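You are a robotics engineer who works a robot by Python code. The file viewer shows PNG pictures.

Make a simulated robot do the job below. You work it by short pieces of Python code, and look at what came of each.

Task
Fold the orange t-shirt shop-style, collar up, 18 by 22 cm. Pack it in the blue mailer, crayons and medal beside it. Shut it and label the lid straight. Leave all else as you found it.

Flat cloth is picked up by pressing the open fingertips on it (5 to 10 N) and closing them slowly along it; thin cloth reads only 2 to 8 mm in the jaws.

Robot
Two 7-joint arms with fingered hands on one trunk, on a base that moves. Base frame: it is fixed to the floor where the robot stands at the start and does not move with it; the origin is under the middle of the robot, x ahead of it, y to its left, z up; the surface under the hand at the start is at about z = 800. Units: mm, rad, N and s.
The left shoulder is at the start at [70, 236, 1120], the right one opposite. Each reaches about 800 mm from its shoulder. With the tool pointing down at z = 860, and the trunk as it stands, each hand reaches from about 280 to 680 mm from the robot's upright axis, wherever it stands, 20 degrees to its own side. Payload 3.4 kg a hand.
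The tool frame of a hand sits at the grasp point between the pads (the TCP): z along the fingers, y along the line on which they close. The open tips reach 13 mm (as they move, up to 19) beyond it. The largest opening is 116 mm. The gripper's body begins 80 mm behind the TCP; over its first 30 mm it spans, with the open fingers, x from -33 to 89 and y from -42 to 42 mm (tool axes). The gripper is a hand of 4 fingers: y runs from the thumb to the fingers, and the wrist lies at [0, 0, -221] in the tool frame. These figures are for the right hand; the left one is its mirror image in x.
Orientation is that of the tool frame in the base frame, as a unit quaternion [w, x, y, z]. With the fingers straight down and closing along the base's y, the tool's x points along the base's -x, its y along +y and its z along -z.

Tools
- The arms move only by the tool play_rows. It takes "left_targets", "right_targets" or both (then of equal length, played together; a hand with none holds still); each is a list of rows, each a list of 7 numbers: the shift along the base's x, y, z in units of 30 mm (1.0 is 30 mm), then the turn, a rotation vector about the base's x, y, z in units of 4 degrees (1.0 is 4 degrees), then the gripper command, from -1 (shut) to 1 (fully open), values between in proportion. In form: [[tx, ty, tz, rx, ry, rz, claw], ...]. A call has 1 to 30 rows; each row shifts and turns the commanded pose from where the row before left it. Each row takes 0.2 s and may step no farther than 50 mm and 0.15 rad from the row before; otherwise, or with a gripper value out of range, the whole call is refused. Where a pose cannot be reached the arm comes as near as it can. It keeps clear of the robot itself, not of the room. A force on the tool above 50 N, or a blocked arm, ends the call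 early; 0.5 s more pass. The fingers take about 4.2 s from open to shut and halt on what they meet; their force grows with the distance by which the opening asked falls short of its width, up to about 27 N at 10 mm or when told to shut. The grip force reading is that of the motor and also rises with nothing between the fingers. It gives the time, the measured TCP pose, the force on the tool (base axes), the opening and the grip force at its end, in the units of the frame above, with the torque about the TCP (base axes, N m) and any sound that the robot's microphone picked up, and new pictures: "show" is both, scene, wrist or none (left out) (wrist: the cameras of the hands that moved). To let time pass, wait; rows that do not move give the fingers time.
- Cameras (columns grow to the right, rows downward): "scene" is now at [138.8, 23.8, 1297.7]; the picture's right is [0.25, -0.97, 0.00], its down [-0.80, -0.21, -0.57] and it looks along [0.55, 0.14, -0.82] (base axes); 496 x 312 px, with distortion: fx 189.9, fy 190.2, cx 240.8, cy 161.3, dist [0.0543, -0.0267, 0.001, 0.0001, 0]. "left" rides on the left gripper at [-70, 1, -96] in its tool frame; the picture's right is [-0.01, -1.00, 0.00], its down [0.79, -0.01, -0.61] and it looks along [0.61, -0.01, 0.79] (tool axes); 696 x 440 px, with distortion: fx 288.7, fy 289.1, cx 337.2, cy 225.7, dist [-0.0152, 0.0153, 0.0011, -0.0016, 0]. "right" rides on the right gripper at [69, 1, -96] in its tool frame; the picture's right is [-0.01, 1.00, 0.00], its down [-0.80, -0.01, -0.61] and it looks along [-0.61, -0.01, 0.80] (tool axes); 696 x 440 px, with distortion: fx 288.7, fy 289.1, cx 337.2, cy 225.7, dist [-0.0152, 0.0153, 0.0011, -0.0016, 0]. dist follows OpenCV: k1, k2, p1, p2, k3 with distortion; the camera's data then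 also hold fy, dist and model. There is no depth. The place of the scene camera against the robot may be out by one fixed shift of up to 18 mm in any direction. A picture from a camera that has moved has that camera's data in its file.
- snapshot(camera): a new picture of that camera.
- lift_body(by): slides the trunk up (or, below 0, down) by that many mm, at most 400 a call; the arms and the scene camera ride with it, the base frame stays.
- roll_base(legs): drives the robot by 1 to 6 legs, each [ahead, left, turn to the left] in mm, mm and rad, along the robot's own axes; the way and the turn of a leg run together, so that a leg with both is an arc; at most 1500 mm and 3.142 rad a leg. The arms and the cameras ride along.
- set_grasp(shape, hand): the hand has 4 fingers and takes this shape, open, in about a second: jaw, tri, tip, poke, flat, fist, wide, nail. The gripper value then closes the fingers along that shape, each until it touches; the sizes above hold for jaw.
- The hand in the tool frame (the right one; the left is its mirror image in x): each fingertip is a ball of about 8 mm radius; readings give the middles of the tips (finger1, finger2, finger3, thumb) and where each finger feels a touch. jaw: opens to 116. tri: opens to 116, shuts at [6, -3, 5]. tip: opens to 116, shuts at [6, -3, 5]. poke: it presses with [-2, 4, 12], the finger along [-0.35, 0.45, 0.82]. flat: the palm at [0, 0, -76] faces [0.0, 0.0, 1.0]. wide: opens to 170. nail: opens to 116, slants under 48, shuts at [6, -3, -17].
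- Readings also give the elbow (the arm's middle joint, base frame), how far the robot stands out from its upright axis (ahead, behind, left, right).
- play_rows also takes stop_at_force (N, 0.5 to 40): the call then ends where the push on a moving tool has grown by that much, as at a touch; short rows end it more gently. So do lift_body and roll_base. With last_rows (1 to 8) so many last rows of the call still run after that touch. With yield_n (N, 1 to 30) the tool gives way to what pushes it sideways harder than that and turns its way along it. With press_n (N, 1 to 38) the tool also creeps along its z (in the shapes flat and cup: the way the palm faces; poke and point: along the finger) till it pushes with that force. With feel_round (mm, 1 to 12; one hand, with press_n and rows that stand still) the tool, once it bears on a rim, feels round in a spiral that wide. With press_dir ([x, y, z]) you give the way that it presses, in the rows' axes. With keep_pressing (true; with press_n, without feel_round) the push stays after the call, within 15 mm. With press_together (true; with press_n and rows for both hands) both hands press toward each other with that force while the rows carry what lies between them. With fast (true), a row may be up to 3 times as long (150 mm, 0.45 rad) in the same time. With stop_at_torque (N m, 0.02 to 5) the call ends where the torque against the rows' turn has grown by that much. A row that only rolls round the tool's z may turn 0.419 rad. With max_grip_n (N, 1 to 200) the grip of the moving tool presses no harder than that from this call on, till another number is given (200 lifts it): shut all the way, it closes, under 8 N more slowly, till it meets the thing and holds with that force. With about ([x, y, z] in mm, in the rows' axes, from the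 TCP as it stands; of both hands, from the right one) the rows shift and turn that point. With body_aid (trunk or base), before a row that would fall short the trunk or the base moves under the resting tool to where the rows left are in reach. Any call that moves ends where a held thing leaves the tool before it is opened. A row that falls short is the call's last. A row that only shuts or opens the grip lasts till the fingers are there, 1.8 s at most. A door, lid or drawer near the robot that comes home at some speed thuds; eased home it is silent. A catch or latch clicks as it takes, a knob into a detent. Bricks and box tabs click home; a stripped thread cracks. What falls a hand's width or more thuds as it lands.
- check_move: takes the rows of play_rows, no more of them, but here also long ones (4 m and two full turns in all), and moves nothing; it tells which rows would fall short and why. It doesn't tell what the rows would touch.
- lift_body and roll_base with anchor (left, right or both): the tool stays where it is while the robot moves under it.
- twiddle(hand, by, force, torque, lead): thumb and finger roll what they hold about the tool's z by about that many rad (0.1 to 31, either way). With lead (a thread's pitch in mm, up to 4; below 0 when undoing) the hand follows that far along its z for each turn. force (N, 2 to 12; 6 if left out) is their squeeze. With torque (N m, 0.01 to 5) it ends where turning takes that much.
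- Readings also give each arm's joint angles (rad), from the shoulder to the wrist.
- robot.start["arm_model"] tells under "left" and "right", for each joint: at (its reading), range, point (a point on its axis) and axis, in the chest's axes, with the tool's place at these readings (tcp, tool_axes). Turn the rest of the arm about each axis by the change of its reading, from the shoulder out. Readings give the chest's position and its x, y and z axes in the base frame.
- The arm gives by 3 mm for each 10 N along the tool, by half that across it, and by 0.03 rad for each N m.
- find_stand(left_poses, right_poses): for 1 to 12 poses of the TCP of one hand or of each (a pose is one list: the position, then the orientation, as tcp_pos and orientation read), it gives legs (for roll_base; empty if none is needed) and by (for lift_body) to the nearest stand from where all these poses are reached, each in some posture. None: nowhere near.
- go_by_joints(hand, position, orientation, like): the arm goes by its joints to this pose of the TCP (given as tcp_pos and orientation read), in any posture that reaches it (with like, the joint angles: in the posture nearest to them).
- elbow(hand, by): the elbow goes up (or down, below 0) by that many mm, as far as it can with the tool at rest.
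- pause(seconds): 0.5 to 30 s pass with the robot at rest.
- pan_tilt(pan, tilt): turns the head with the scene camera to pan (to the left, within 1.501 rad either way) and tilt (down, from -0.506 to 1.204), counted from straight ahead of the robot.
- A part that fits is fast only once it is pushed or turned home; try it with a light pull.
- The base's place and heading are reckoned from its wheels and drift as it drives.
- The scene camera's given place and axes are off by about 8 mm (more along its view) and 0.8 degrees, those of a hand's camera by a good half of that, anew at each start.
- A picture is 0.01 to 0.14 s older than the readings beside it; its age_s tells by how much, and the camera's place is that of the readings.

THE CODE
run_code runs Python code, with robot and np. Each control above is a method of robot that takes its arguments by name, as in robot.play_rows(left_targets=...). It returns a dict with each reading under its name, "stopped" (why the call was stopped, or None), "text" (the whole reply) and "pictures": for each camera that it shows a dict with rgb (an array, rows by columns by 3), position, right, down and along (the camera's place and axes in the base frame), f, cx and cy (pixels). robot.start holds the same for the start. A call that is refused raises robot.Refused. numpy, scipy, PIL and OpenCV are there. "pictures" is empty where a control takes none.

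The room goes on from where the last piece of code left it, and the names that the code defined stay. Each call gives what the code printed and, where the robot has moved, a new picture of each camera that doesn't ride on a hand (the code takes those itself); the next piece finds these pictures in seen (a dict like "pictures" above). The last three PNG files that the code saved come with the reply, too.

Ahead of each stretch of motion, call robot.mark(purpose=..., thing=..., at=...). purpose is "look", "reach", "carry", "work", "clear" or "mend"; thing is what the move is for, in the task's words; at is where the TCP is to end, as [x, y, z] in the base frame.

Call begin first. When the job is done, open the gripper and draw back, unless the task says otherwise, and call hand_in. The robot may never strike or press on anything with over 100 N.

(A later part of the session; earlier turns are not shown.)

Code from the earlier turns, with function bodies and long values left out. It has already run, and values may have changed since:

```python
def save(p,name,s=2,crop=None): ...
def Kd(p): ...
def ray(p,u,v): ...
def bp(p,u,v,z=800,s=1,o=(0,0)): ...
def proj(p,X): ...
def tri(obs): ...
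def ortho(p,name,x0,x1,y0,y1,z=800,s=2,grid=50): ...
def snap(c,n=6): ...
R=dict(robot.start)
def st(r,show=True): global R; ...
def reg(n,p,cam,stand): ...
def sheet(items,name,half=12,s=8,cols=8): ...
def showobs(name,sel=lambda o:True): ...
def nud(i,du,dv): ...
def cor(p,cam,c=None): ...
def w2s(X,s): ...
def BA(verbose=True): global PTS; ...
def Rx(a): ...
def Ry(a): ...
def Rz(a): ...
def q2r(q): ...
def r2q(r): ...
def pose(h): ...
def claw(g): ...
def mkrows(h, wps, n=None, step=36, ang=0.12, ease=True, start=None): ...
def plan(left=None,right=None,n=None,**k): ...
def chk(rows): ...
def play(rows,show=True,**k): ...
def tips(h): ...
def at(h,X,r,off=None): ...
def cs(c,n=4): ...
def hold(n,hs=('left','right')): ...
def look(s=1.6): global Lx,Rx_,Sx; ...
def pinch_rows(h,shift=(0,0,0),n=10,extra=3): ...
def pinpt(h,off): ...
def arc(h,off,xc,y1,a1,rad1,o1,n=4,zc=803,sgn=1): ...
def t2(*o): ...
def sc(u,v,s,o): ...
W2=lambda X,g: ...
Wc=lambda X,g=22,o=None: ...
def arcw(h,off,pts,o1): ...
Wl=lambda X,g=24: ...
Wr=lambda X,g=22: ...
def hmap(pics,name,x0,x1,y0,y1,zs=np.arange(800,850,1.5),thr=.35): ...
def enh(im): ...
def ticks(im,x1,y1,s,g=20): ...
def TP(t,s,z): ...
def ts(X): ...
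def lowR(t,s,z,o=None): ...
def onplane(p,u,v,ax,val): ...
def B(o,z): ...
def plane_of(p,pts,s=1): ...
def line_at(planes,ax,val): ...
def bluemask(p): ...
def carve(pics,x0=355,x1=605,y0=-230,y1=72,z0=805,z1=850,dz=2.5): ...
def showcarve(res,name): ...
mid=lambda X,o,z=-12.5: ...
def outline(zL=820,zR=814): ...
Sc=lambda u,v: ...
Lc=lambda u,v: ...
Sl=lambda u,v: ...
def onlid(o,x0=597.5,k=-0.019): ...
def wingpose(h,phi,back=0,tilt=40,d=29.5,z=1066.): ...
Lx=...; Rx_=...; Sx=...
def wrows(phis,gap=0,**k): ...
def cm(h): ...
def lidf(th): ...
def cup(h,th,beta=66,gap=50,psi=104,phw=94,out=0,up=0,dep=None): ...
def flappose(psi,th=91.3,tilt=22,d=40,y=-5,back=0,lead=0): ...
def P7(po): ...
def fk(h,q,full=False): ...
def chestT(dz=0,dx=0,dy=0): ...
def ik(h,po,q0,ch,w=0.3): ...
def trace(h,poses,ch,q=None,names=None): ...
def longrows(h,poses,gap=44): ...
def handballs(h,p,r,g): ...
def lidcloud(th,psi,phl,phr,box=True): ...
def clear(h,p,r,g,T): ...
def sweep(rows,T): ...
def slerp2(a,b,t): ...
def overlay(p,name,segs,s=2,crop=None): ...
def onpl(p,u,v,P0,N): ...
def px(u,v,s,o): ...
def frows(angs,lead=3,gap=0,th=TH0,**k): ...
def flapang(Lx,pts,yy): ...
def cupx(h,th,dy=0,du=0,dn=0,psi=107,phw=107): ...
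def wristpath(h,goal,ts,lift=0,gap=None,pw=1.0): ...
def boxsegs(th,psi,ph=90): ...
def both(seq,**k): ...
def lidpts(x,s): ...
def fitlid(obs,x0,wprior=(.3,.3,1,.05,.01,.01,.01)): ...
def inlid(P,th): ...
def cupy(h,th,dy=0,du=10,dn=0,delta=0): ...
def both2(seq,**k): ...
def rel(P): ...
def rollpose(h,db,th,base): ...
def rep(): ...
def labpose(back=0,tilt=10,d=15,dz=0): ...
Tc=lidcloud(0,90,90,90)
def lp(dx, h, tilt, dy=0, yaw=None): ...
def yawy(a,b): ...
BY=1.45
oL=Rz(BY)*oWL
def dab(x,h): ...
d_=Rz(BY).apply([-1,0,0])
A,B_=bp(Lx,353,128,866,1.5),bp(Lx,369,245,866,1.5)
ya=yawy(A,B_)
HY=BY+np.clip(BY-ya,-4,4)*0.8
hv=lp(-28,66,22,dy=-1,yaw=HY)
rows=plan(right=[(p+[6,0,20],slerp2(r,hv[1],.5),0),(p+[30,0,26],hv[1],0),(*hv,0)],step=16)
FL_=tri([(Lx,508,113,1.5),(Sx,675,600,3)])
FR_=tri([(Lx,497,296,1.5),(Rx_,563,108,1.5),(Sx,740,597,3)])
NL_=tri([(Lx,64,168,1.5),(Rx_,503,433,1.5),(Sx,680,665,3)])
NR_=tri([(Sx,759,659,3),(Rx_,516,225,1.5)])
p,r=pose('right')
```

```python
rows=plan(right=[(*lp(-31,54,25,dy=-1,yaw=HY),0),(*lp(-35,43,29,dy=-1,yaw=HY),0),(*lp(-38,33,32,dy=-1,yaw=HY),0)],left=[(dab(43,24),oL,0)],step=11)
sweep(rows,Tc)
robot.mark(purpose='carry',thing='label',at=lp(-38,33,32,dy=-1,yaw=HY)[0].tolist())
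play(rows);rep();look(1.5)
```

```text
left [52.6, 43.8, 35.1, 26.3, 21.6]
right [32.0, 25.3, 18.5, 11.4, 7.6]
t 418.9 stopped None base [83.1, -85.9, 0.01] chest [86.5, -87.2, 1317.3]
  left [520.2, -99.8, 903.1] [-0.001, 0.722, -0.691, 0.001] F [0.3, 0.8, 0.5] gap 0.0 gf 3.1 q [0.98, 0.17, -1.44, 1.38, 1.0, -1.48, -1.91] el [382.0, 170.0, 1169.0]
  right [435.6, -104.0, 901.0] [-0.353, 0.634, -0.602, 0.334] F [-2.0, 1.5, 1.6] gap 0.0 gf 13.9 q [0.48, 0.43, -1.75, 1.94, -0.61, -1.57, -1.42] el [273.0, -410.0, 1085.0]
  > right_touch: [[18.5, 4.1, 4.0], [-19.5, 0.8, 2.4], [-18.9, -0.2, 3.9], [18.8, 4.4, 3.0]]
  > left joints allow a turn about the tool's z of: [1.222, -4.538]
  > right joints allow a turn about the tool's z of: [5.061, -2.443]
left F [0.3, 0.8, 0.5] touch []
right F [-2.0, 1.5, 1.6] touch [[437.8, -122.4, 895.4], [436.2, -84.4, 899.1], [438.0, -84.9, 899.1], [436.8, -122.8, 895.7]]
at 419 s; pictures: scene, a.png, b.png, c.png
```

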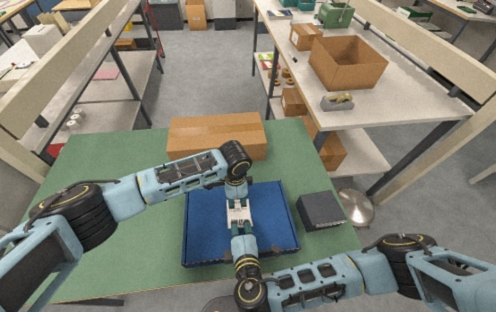

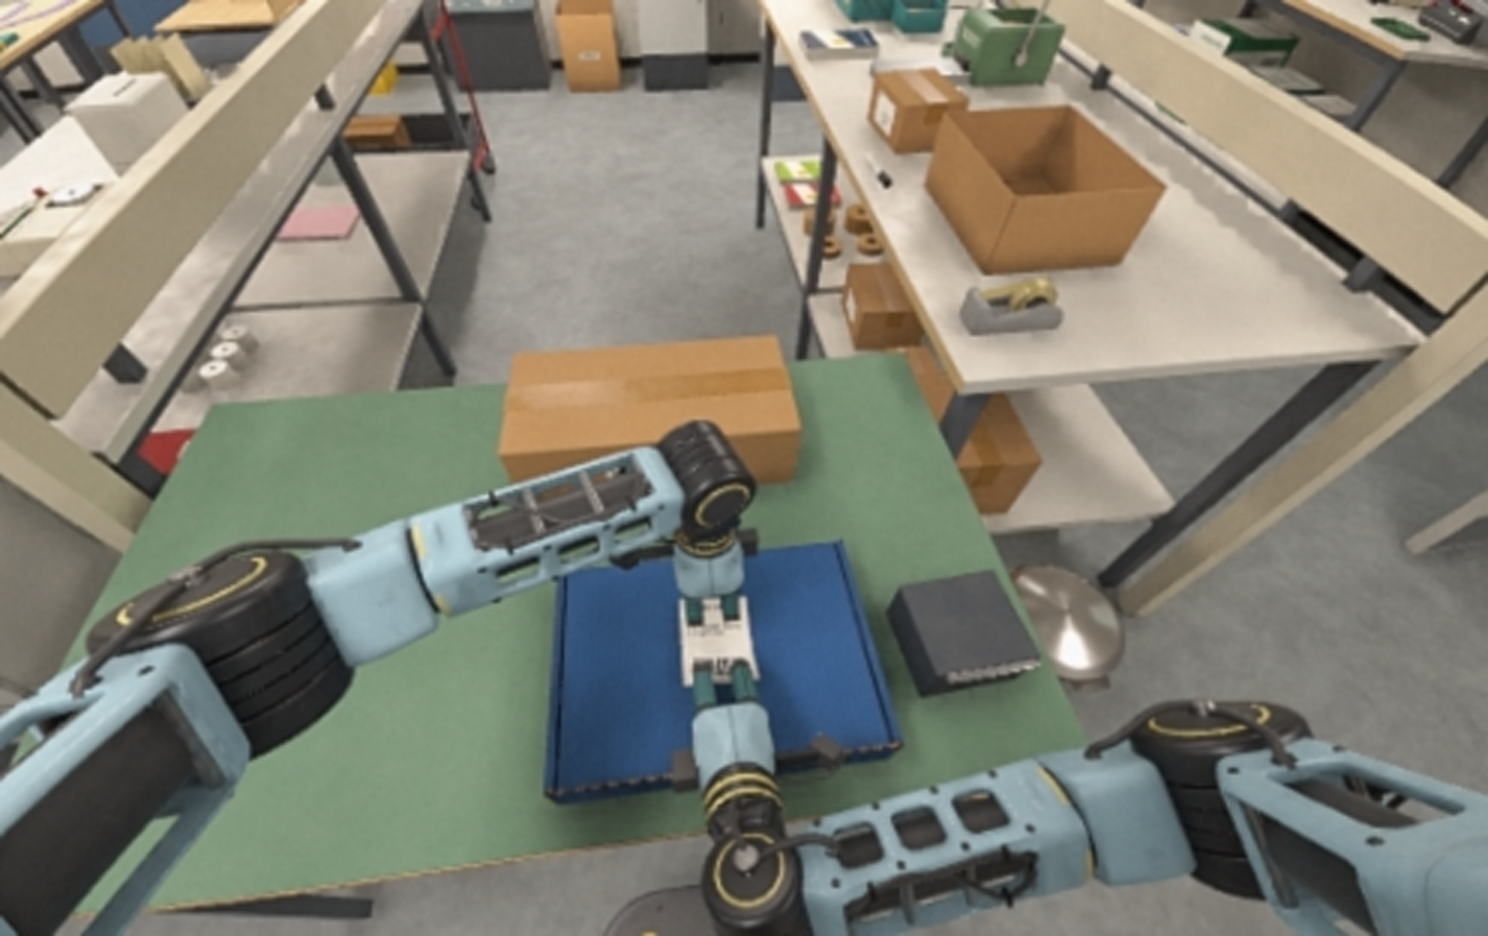

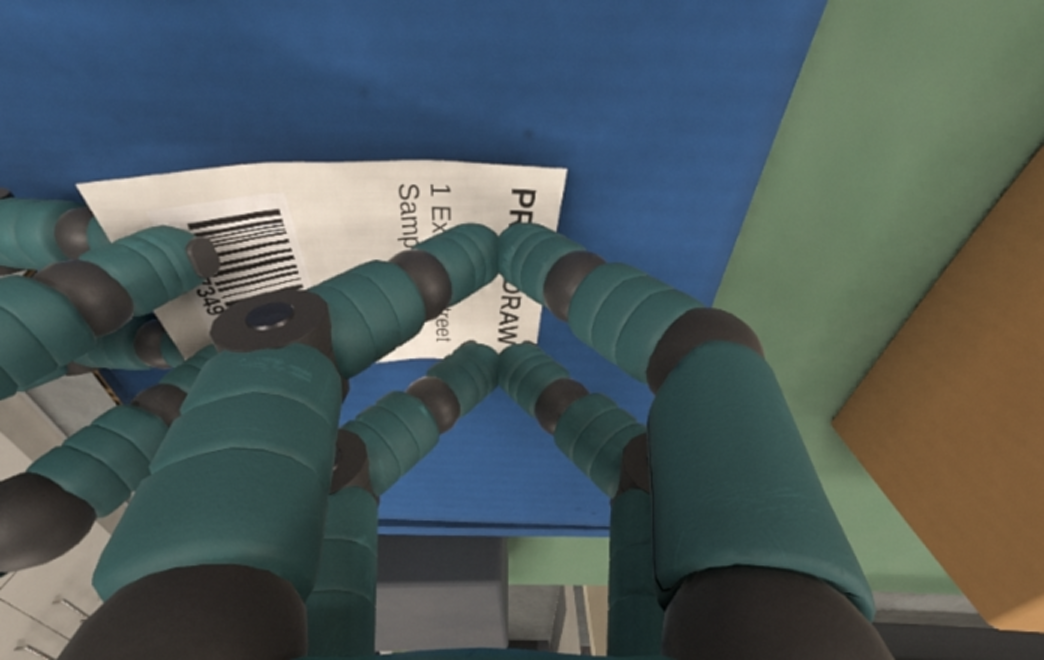

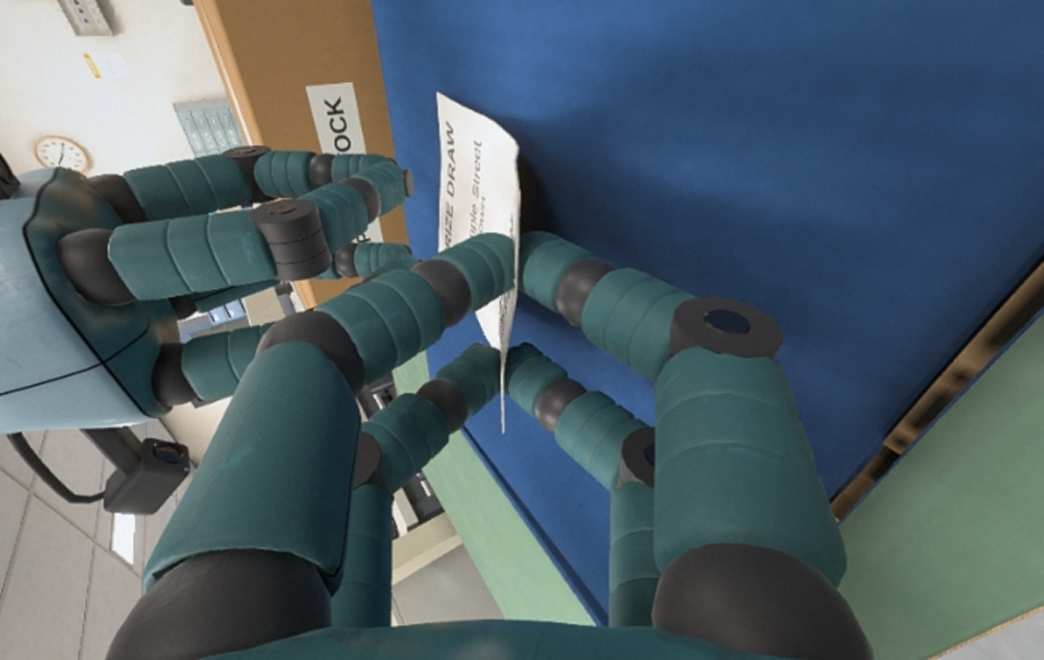

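```python
A,B_=bp(Lx,567,168,866.5,1.5),bp(Lx,538,340,866.5,1.5);print('label far edge',A,B_,yawy(A,B_))
print('side',bp(Lx,430,160,866.5,1.5),bp(Lx,500,164,866.5,1.5))
A3,B3=bp(Rx_,437,92,867.5,1.5),bp(Rx_,439,250,867.5,1.5);print('from right cam',A3,B3,yawy(B3,A3))
A2,B2=bp(Lx,829,1,868,1.5),bp(Lx,714,305,868,1.5);print('back edge',A2,B2,yawy(A2,B2))
A4,B4=bp(Rx_,373,1,868,1.5),bp(Rx_,425,345,868,1.5);print('back edge right cam',A4,B4,yawy(B4,A4))
save(Lx,'b.png',5,(240,90,400,260))
```

```text
label far edge [536.9 -68.4 866.5] [ 534.6 -132.6  866.5] -2.05
side [496.7 -68.4 866.5] [517.1 -68.4 866.5]
from right cam [ 536.6 -142.6  867.5] [551.4 -64.6 867.5] -10.74
back edge [593.4 -26.7 868. ] [ 596.  -112.3  868. ] 1.74
back edge right cam [ 596.3 -169.8  868. ] [595.8  35.2 868. ] 0.14
at 419 s; pictures: b.png
```

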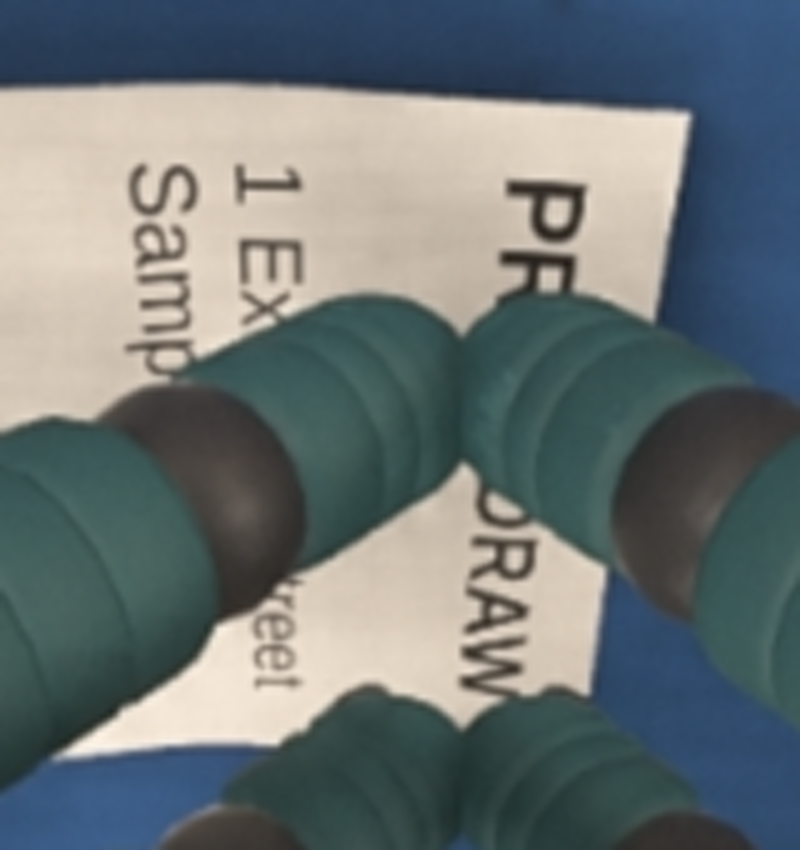

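```python
def planeof(p,a,b):
    c,r1=ray(p,*px(*a,1.5,(0,0)));_,r2=ray(p,*px(*b,1.5,(0,0)));N=np.cross(r1,r2);return c,N/np.linalg.norm(N)
c,N=planeof(Rx_,(437,92),(439,250))
P1=onpl(Lx,*px(567,168,1.5,(0,0)),c,N);P2=onpl(Lx,*px(538,340,1.5,(0,0)),c,N);print(P1.round(1),P2.round(1),yawy(P1,P2))
c,N=planeof(Lx,(567,168),(538,340));print(onpl(Rx_,*px(437,92,1.5,(0,0)),c,N).round(1))
print(tri([(Lx,567,168,1.5),(Sx,679,599,3)]),tri([(Rx_,437,92,1.5),(Sx,746,595,3)]))
print('near left',tri([(Lx,76,184,1.5),(Rx_,503,433,1.5),(Sx,682,686,3)]))
save(Rx_,'c.png',5,(270,50,370,200))
```

```text
[535.6 -66.1 874.8] [ 534.2 -130.1  869.8] -1.28
[ 533.9 -143.1  868.7]
(array([534.7, -65. , 876.2]), [1.0, 1.0]) (array([ 535. , -143.1,  868.3]), [0.2, 0.2])
near left (array([426.8, -65.8, 904. ]), [1.3, 1.3, 2.4])
at 419 s; pictures: c.png
```

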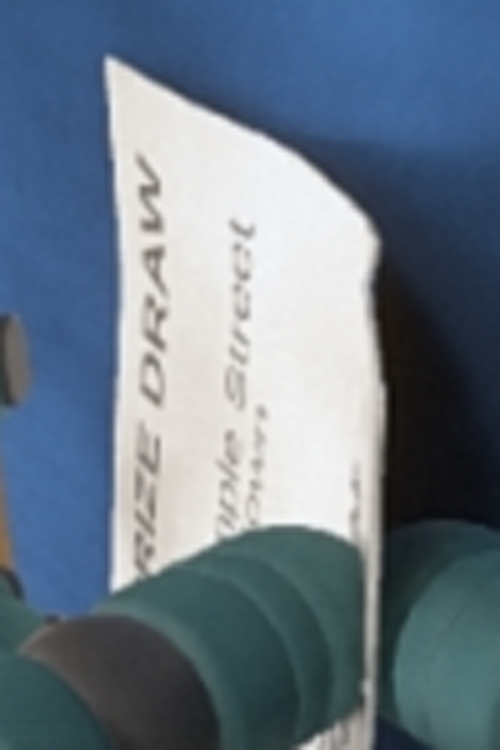

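```python
P_,o_=lp(-38,33,32,dy=0,yaw=2.6);o2=o_*Rz(-5.3);P2_=P_+o_.apply([0,0,4])-o2.apply([0,0,4])
print(np.round(o2.as_matrix(),3))
rows=plan(right=[(P2_,o2,0)],n=3,ease=False)
play(rows,show=False);rep();look(1.5)
```

```text
[[ 0.094 -0.523  0.847]
 [-0.992 -0.116  0.038]
 [ 0.078 -0.844 -0.53 ]]
left F [0.5, 0.6, 0.6] touch []
right F [-1.2, 1.2, -0.4] touch [[437.4, -121.6, 897.5], [436.5, -83.3, 897.5], [437.2, -82.9, 897.3], [437.7, -121.4, 898.1]]
at 420 s; pictures: scene, a.png, b.png, c.png
```

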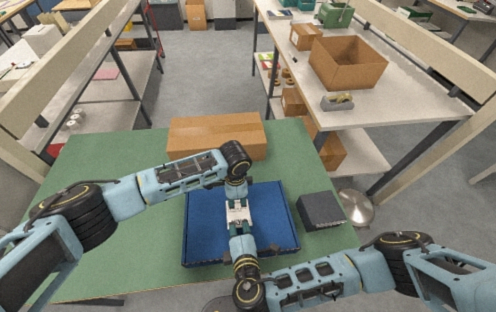

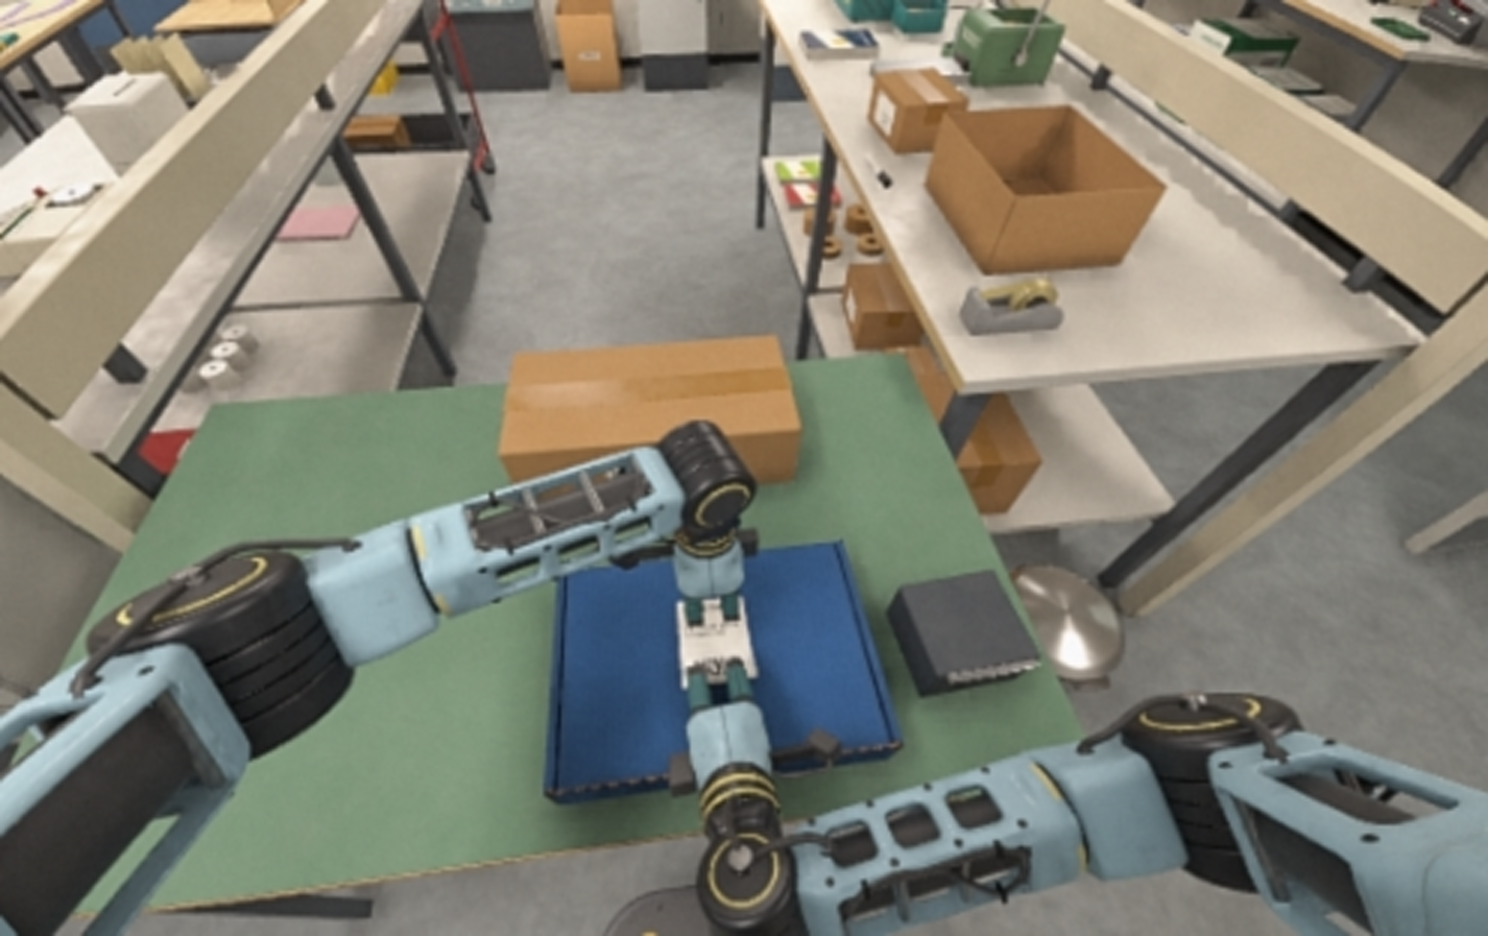

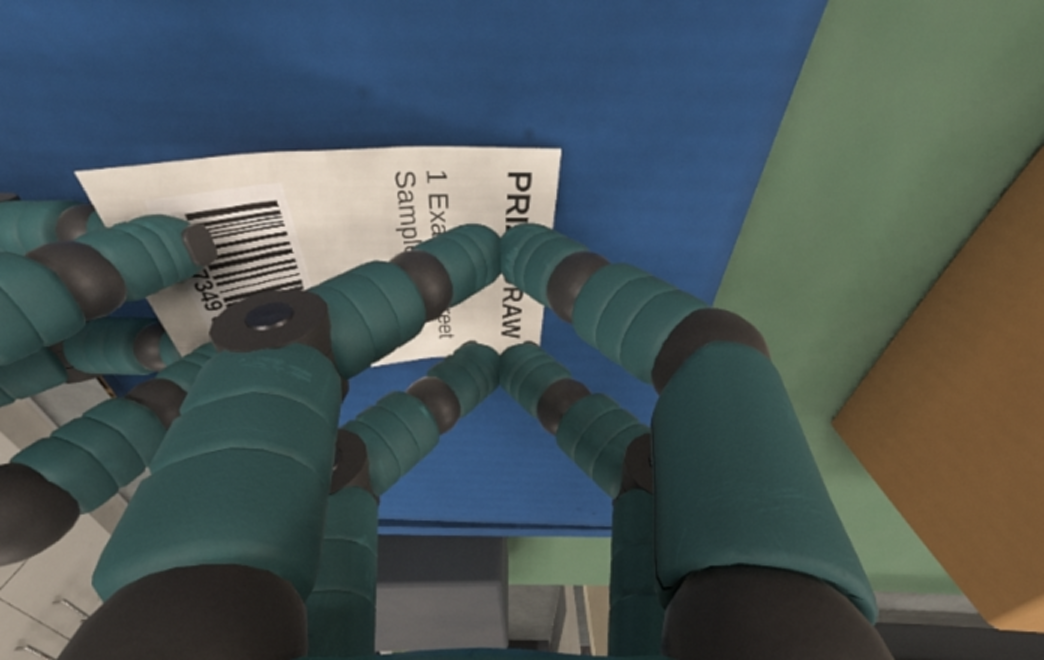

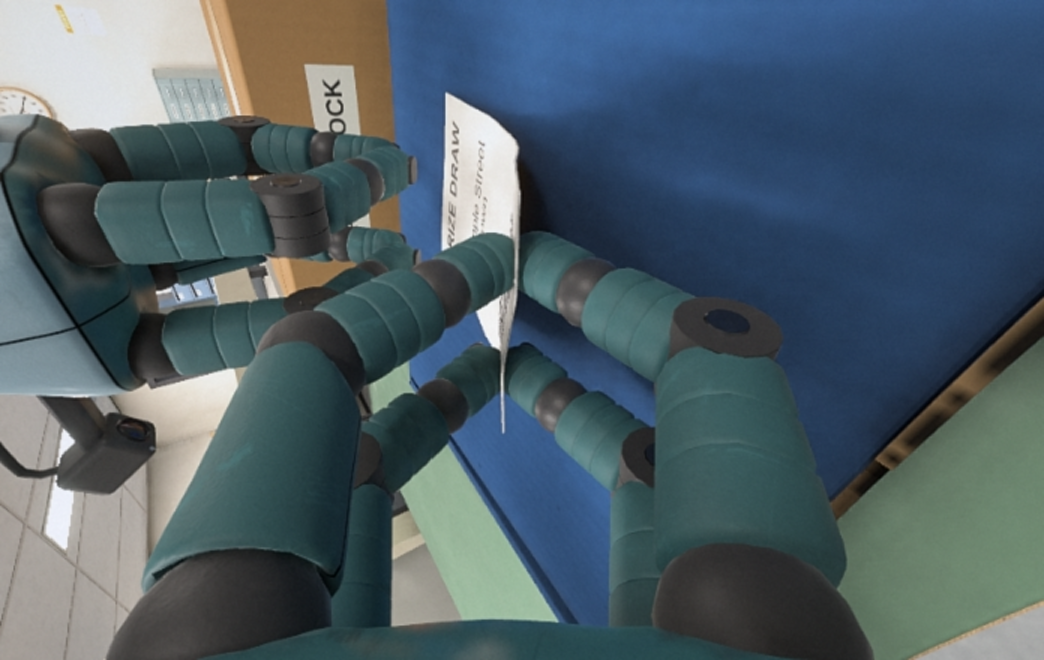

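```python
c,N=planeof(Rx_,(446,93),(442,250))
P1=onpl(Lx,*px(561,149,1.5,(0,0)),c,N);P2=onpl(Lx,*px(540,342,1.5,(0,0)),c,N);print(P1.round(1),P2.round(1),yawy(P1,P2))
NL_=tri([(Lx,74,171,1.5),(Rx_,503,433,1.5)]);print('near left',NL_,np.degrees(np.arctan2(P1[1]-NL_[0][1],P1[0]-NL_[0][0])))
A2,B2=bp(Lx,829,1,868,1.5),bp(Lx,714,305,868,1.5);print('back edge',yawy(A2,B2))
```

```text
[533.8 -62.4 870.9] [ 535.1 -131.7  869.1] 1.05
near left (array([425.8, -65.5, 901.6]), [0.2, 0.2]) 1.6680226180686981
back edge 1.74
at 420 s; pictures: none, as the robot has not moved
```

```python
robot.mark(purpose='work',thing='label',at=dab(43,1).tolist())
play({'left_targets':[[0,-0.3/30,-10/30,0,0,0,-1.0],[0,-0.3/30,-9/30,0,0,0,-1.0]]},show=False)
play({'left_targets':[[0,0,0,0,0,0,-1.0]]*5},press_n=10,keep_pressing=True);rep();print(tips('left'));look(1.5)
```

```text
t 422.9 stopped None base [83.1, -85.9, 0.01] chest [85.6, -87.2, 1317.3]
  left [520.2, -100.6, 879.4] [-0.001, 0.722, -0.692, 0.002] F [1.0, -0.8, 9.5] gap 0.0 gf 13.2 q [0.96, 0.15, -1.46, 1.31, 0.97, -1.42, -1.94] el [377.0, 164.0, 1161.0]
  right [435.6, -102.1, 901.2] [-0.335, 0.661, -0.572, 0.352] F [-0.4, 1.6, -0.5] gap 0.0 gf 13.7 q [0.5, 0.42, -1.76, 1.93, -0.59, -1.58, -1.5] el [278.0, -406.0, 1085.0]
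  > right_touch: [[19.4, 4.3, 2.7], [-18.1, 1.2, 4.0], [-19.6, -0.1, 3.9], [19.1, 3.2, 3.3]]
  > left joints allow a turn about the tool's z of: [1.047, -4.363]
left F [1.0, -0.8, 9.5] touch []
right F [-0.4, 1.6, -0.5] touch [[437.6, -121.8, 897.7], [436.6, -84.1, 896.6], [437.0, -82.5, 897.6], [438.6, -121.3, 898.3]]
[[ 514.4  -82.7  876.3]
 [ 515.8 -119.5  875.4]
 [ 526.1 -119.7  874.5]
 [ 524.3  -81.8  876.3]]
at 423 s; pictures: scene, a.png, b.png, c.png
```

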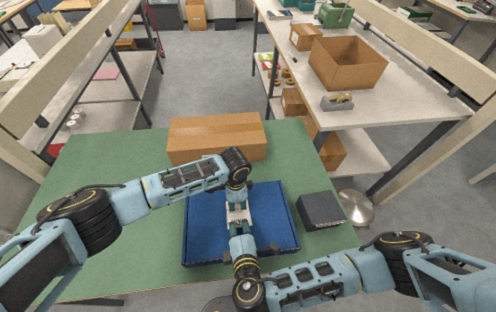

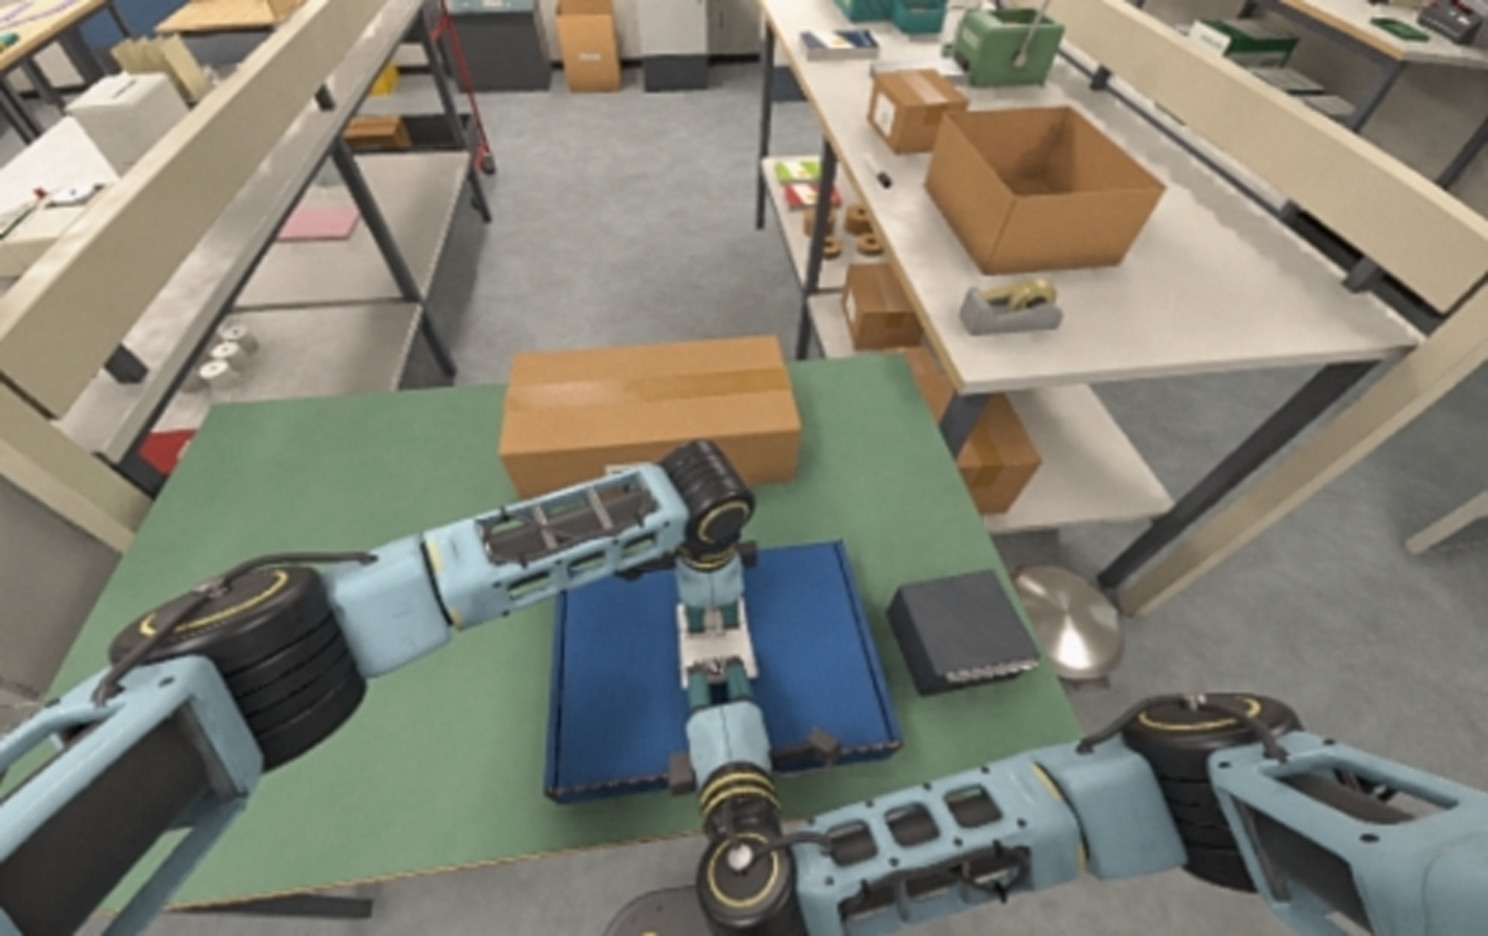

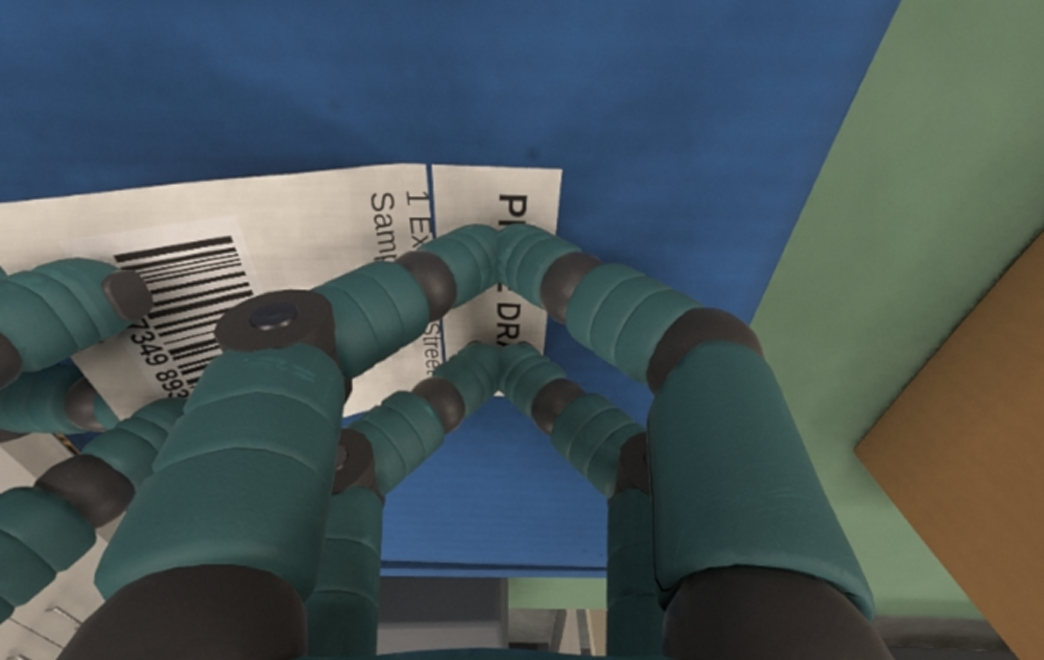

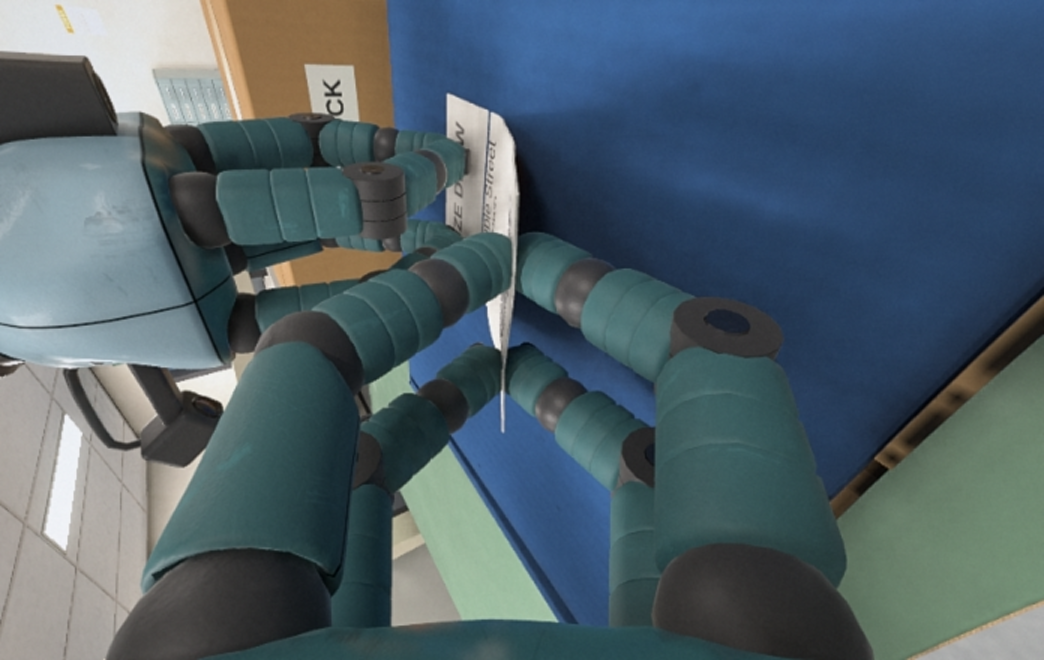

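```python
robot.mark(purpose='clear',thing='label',at=(pose('right')[0]+d_*24).tolist())
play({'right_targets':[[0,0,0,0,0,0,claw(13)]]*2},show=False);rep()
rr=[[*map(float,(d_*a+[0,0,b])/30),0,0,0,claw(13)] for a,b in ((3,0),(4,0),(5,0),(6,0),(6,0))]
play({'right_targets':rr},stop_at_force=8);rep();look(1.5)
```

```text
left F [-0.4, 0.1, 9.7] touch []
right F [-1.4, 0.7, -0.3] touch [[435.8, -118.6, 892.2], [432.5, -82.0, 889.3], None, None]
t 425.9 stopped stopped in row 4 (right hand): the force on the tool changed by as much as was asked; the commanded pose now lies on the row's line, as far along as the tool got base [83.1, -85.9, 0.01] chest [85.3, -87.1, 1317.3]
  left [519.6, -100.4, 879.4] [-0.001, 0.722, -0.692, 0.002] F [0.0, -0.3, 8.9] gap 0.0 gf 13.9 q [0.96, 0.14, -1.46, 1.31, 0.97, -1.42, -1.94] el [377.0, 164.0, 1161.0]
  right [430.8, -102.2, 901.1] [-0.334, 0.659, -0.574, 0.353] F [-0.9, 1.1, 0.4] gap 13.1 gf 0.1 q [0.49, 0.42, -1.77, 1.93, -0.6, -1.6, -1.5] el [275.0, -406.0, 1084.0]
  > right joints allow a turn about the tool's z of: [5.236, -2.443]
  > stopped in row 4 (right hand): the force on the tool changed by as much as was asked; the commanded pose now lies on the row's line, as far along as the tool got
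left F [0.0, -0.3, 8.9] touch []
right F [-0.9, 1.1, 0.4] touch []
at 426 s; pictures: scene, a.png, b.png, c.png
```

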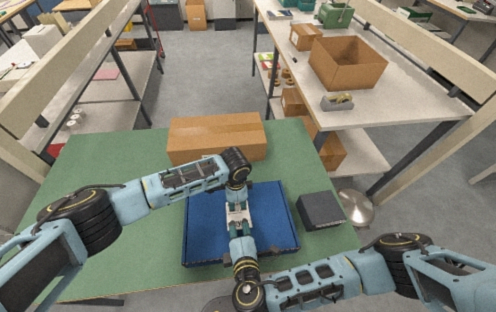

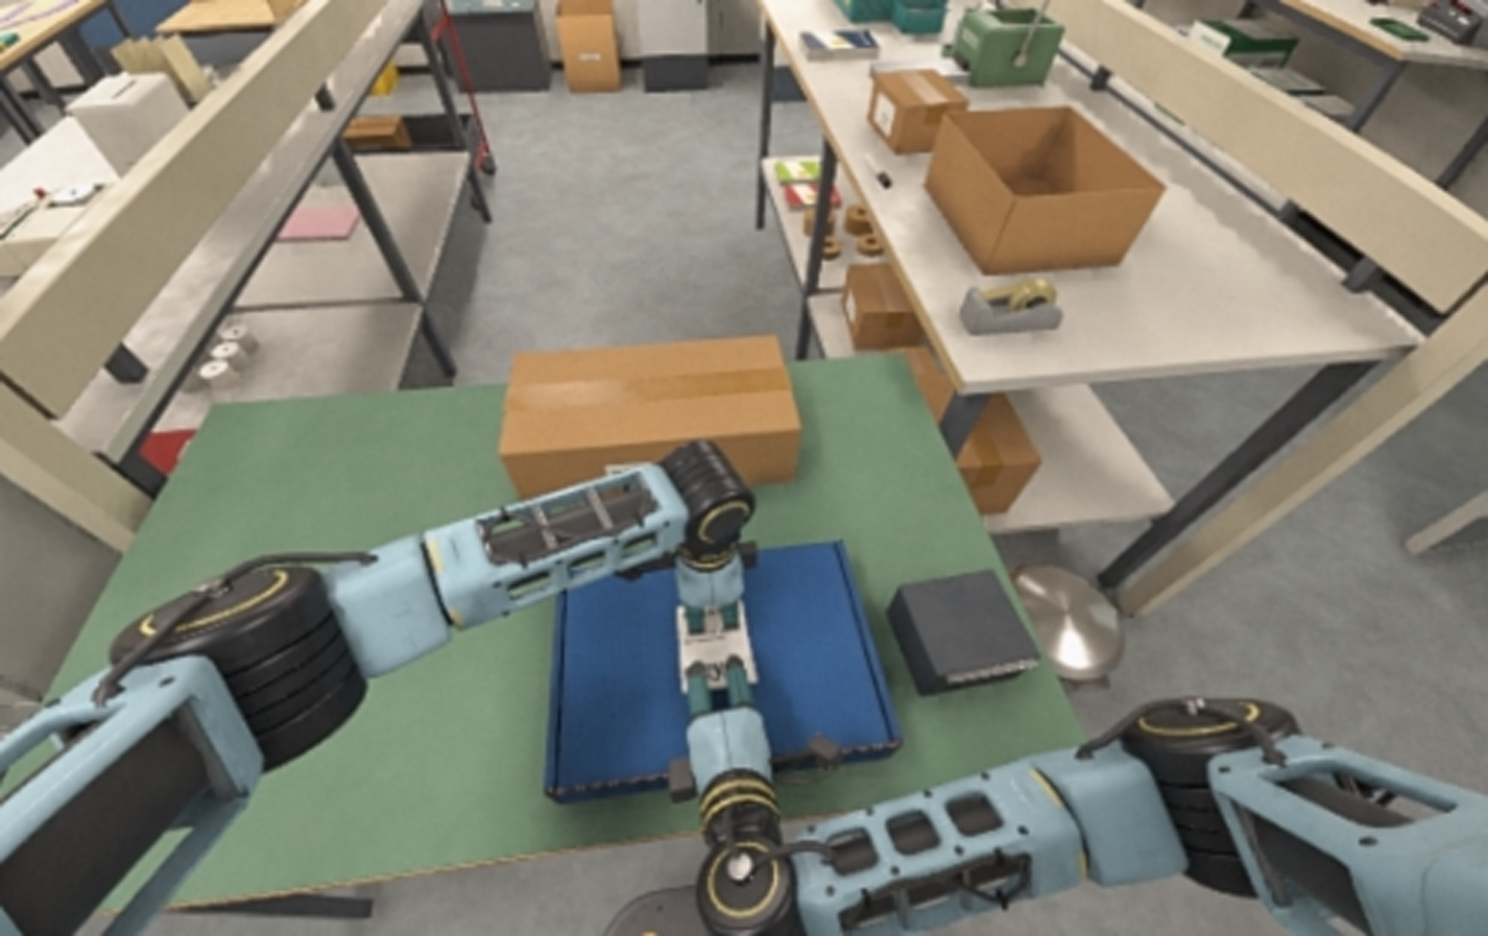

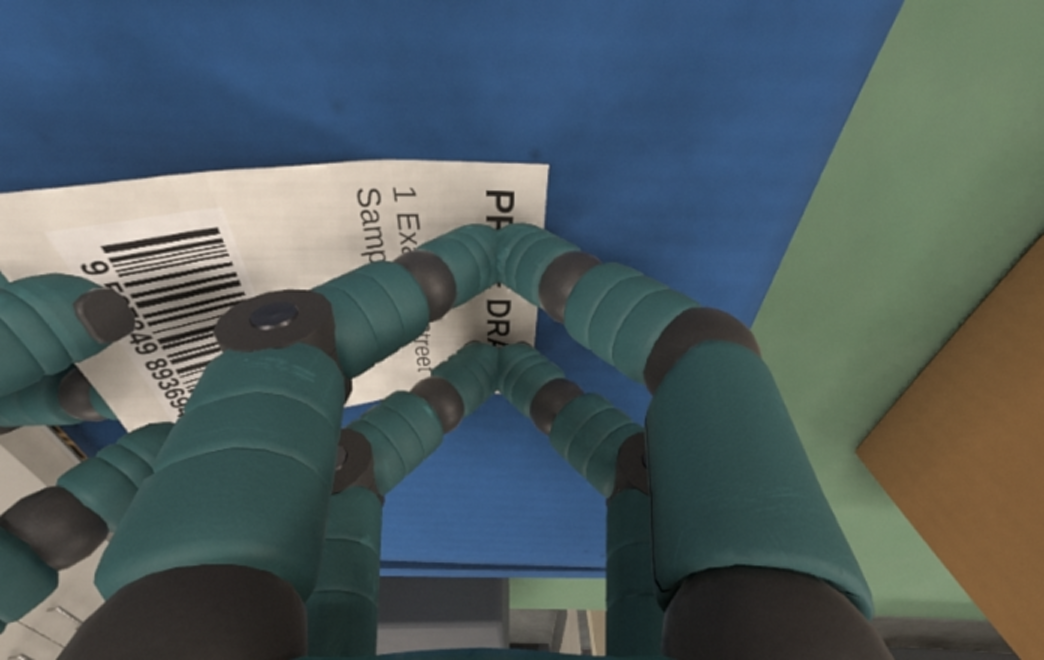

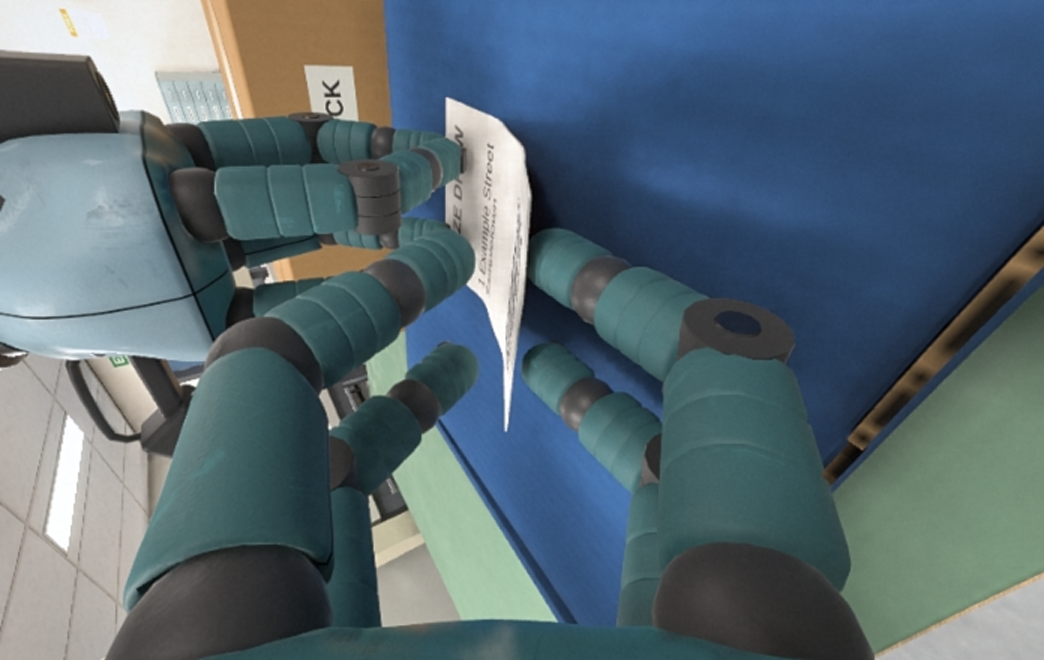

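```python
Rz_=cs('right',8);Lz_=cs('left',8)
save(Rz_,'c.png',6,(280,55,420,300));save(Lz_,'b.png',4,(0,90,260,330))
print(R['right_fingertips']);print(R['text'])
```

```text
[[18.8, 14.1, 4.9], [-18.8, 13.7, 5.6], [-19.8, -14.7, 4.4], [19.6, -13.7, 4.8]]
clock: 425.9
left_tcp_pos: [519.6, -100.4, 879.4]
left_orientation: [-0.001, 0.722, -0.692, 0.002]
left_force: [0.0, -0.3, 8.9]
left_still pressing with: 10
left_wrist_torque: [0.03, 0.22, 0.01]
left_finger_gap: 0.0
left_grip_force: 13.9
left_shape: jaw
left_fingertips: [[-19.3, 4.7, 3.1], [19.2, 5.1, 4.9], [19.3, -5.1, 5.0], [-19.6, -4.9, 3.8]]
left_joint angles: [0.955, 0.145, -1.463, 1.307, 0.972, -1.422, -1.937]
left_elbow: [377.0, 164.0, 1161.0]
right_tcp_pos: [430.8, -102.2, 901.1]
right_orientation: [-0.334, 0.659, -0.574, 0.353]
right_force: [-0.9, 1.1, 0.4]
right_wrist_torque: [-0.16, 0.01, -0.08]
right_finger_gap: 13.1
right_grip_force: 0.1
right_shape: jaw
right_fingertips: [[18.8, 14.1, 4.9], [-18.8, 13.7, 5.6], [-19.8, -14.7, 4.4], [19.6, -13.7, 4.8]]
right_joint angles: [0.49, 0.415, -1.77, 1.929, -0.602, -1.595, -1.497]
right_elbow: [275.0, -406.0, 1084.0]
right joints allow a turn about the tool's z of: [5.236, -2.443]
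trunk travel left (down, up): [-824.0, 116.0]
robot x, y, heading: [83.1, -85.9, 0.01]
stands out: [480.0, 260.0, 310.0, 380.0]
chest position: [85.3, -87.1, 1317.3]
chest axes: [[0.9999, 0.0109, -0.0013], [-0.0109, 0.9999, 0.0002], [0.0013, -0.0002, 1.0]]
head pan, tilt: [-0.122, 0.922]
stopped in row 4 (right hand): the force on the tool changed by as much as was asked; the commanded pose now lies on the row's line, as far along as the tool got
at 426 s; pictures: c.png, b.png
```

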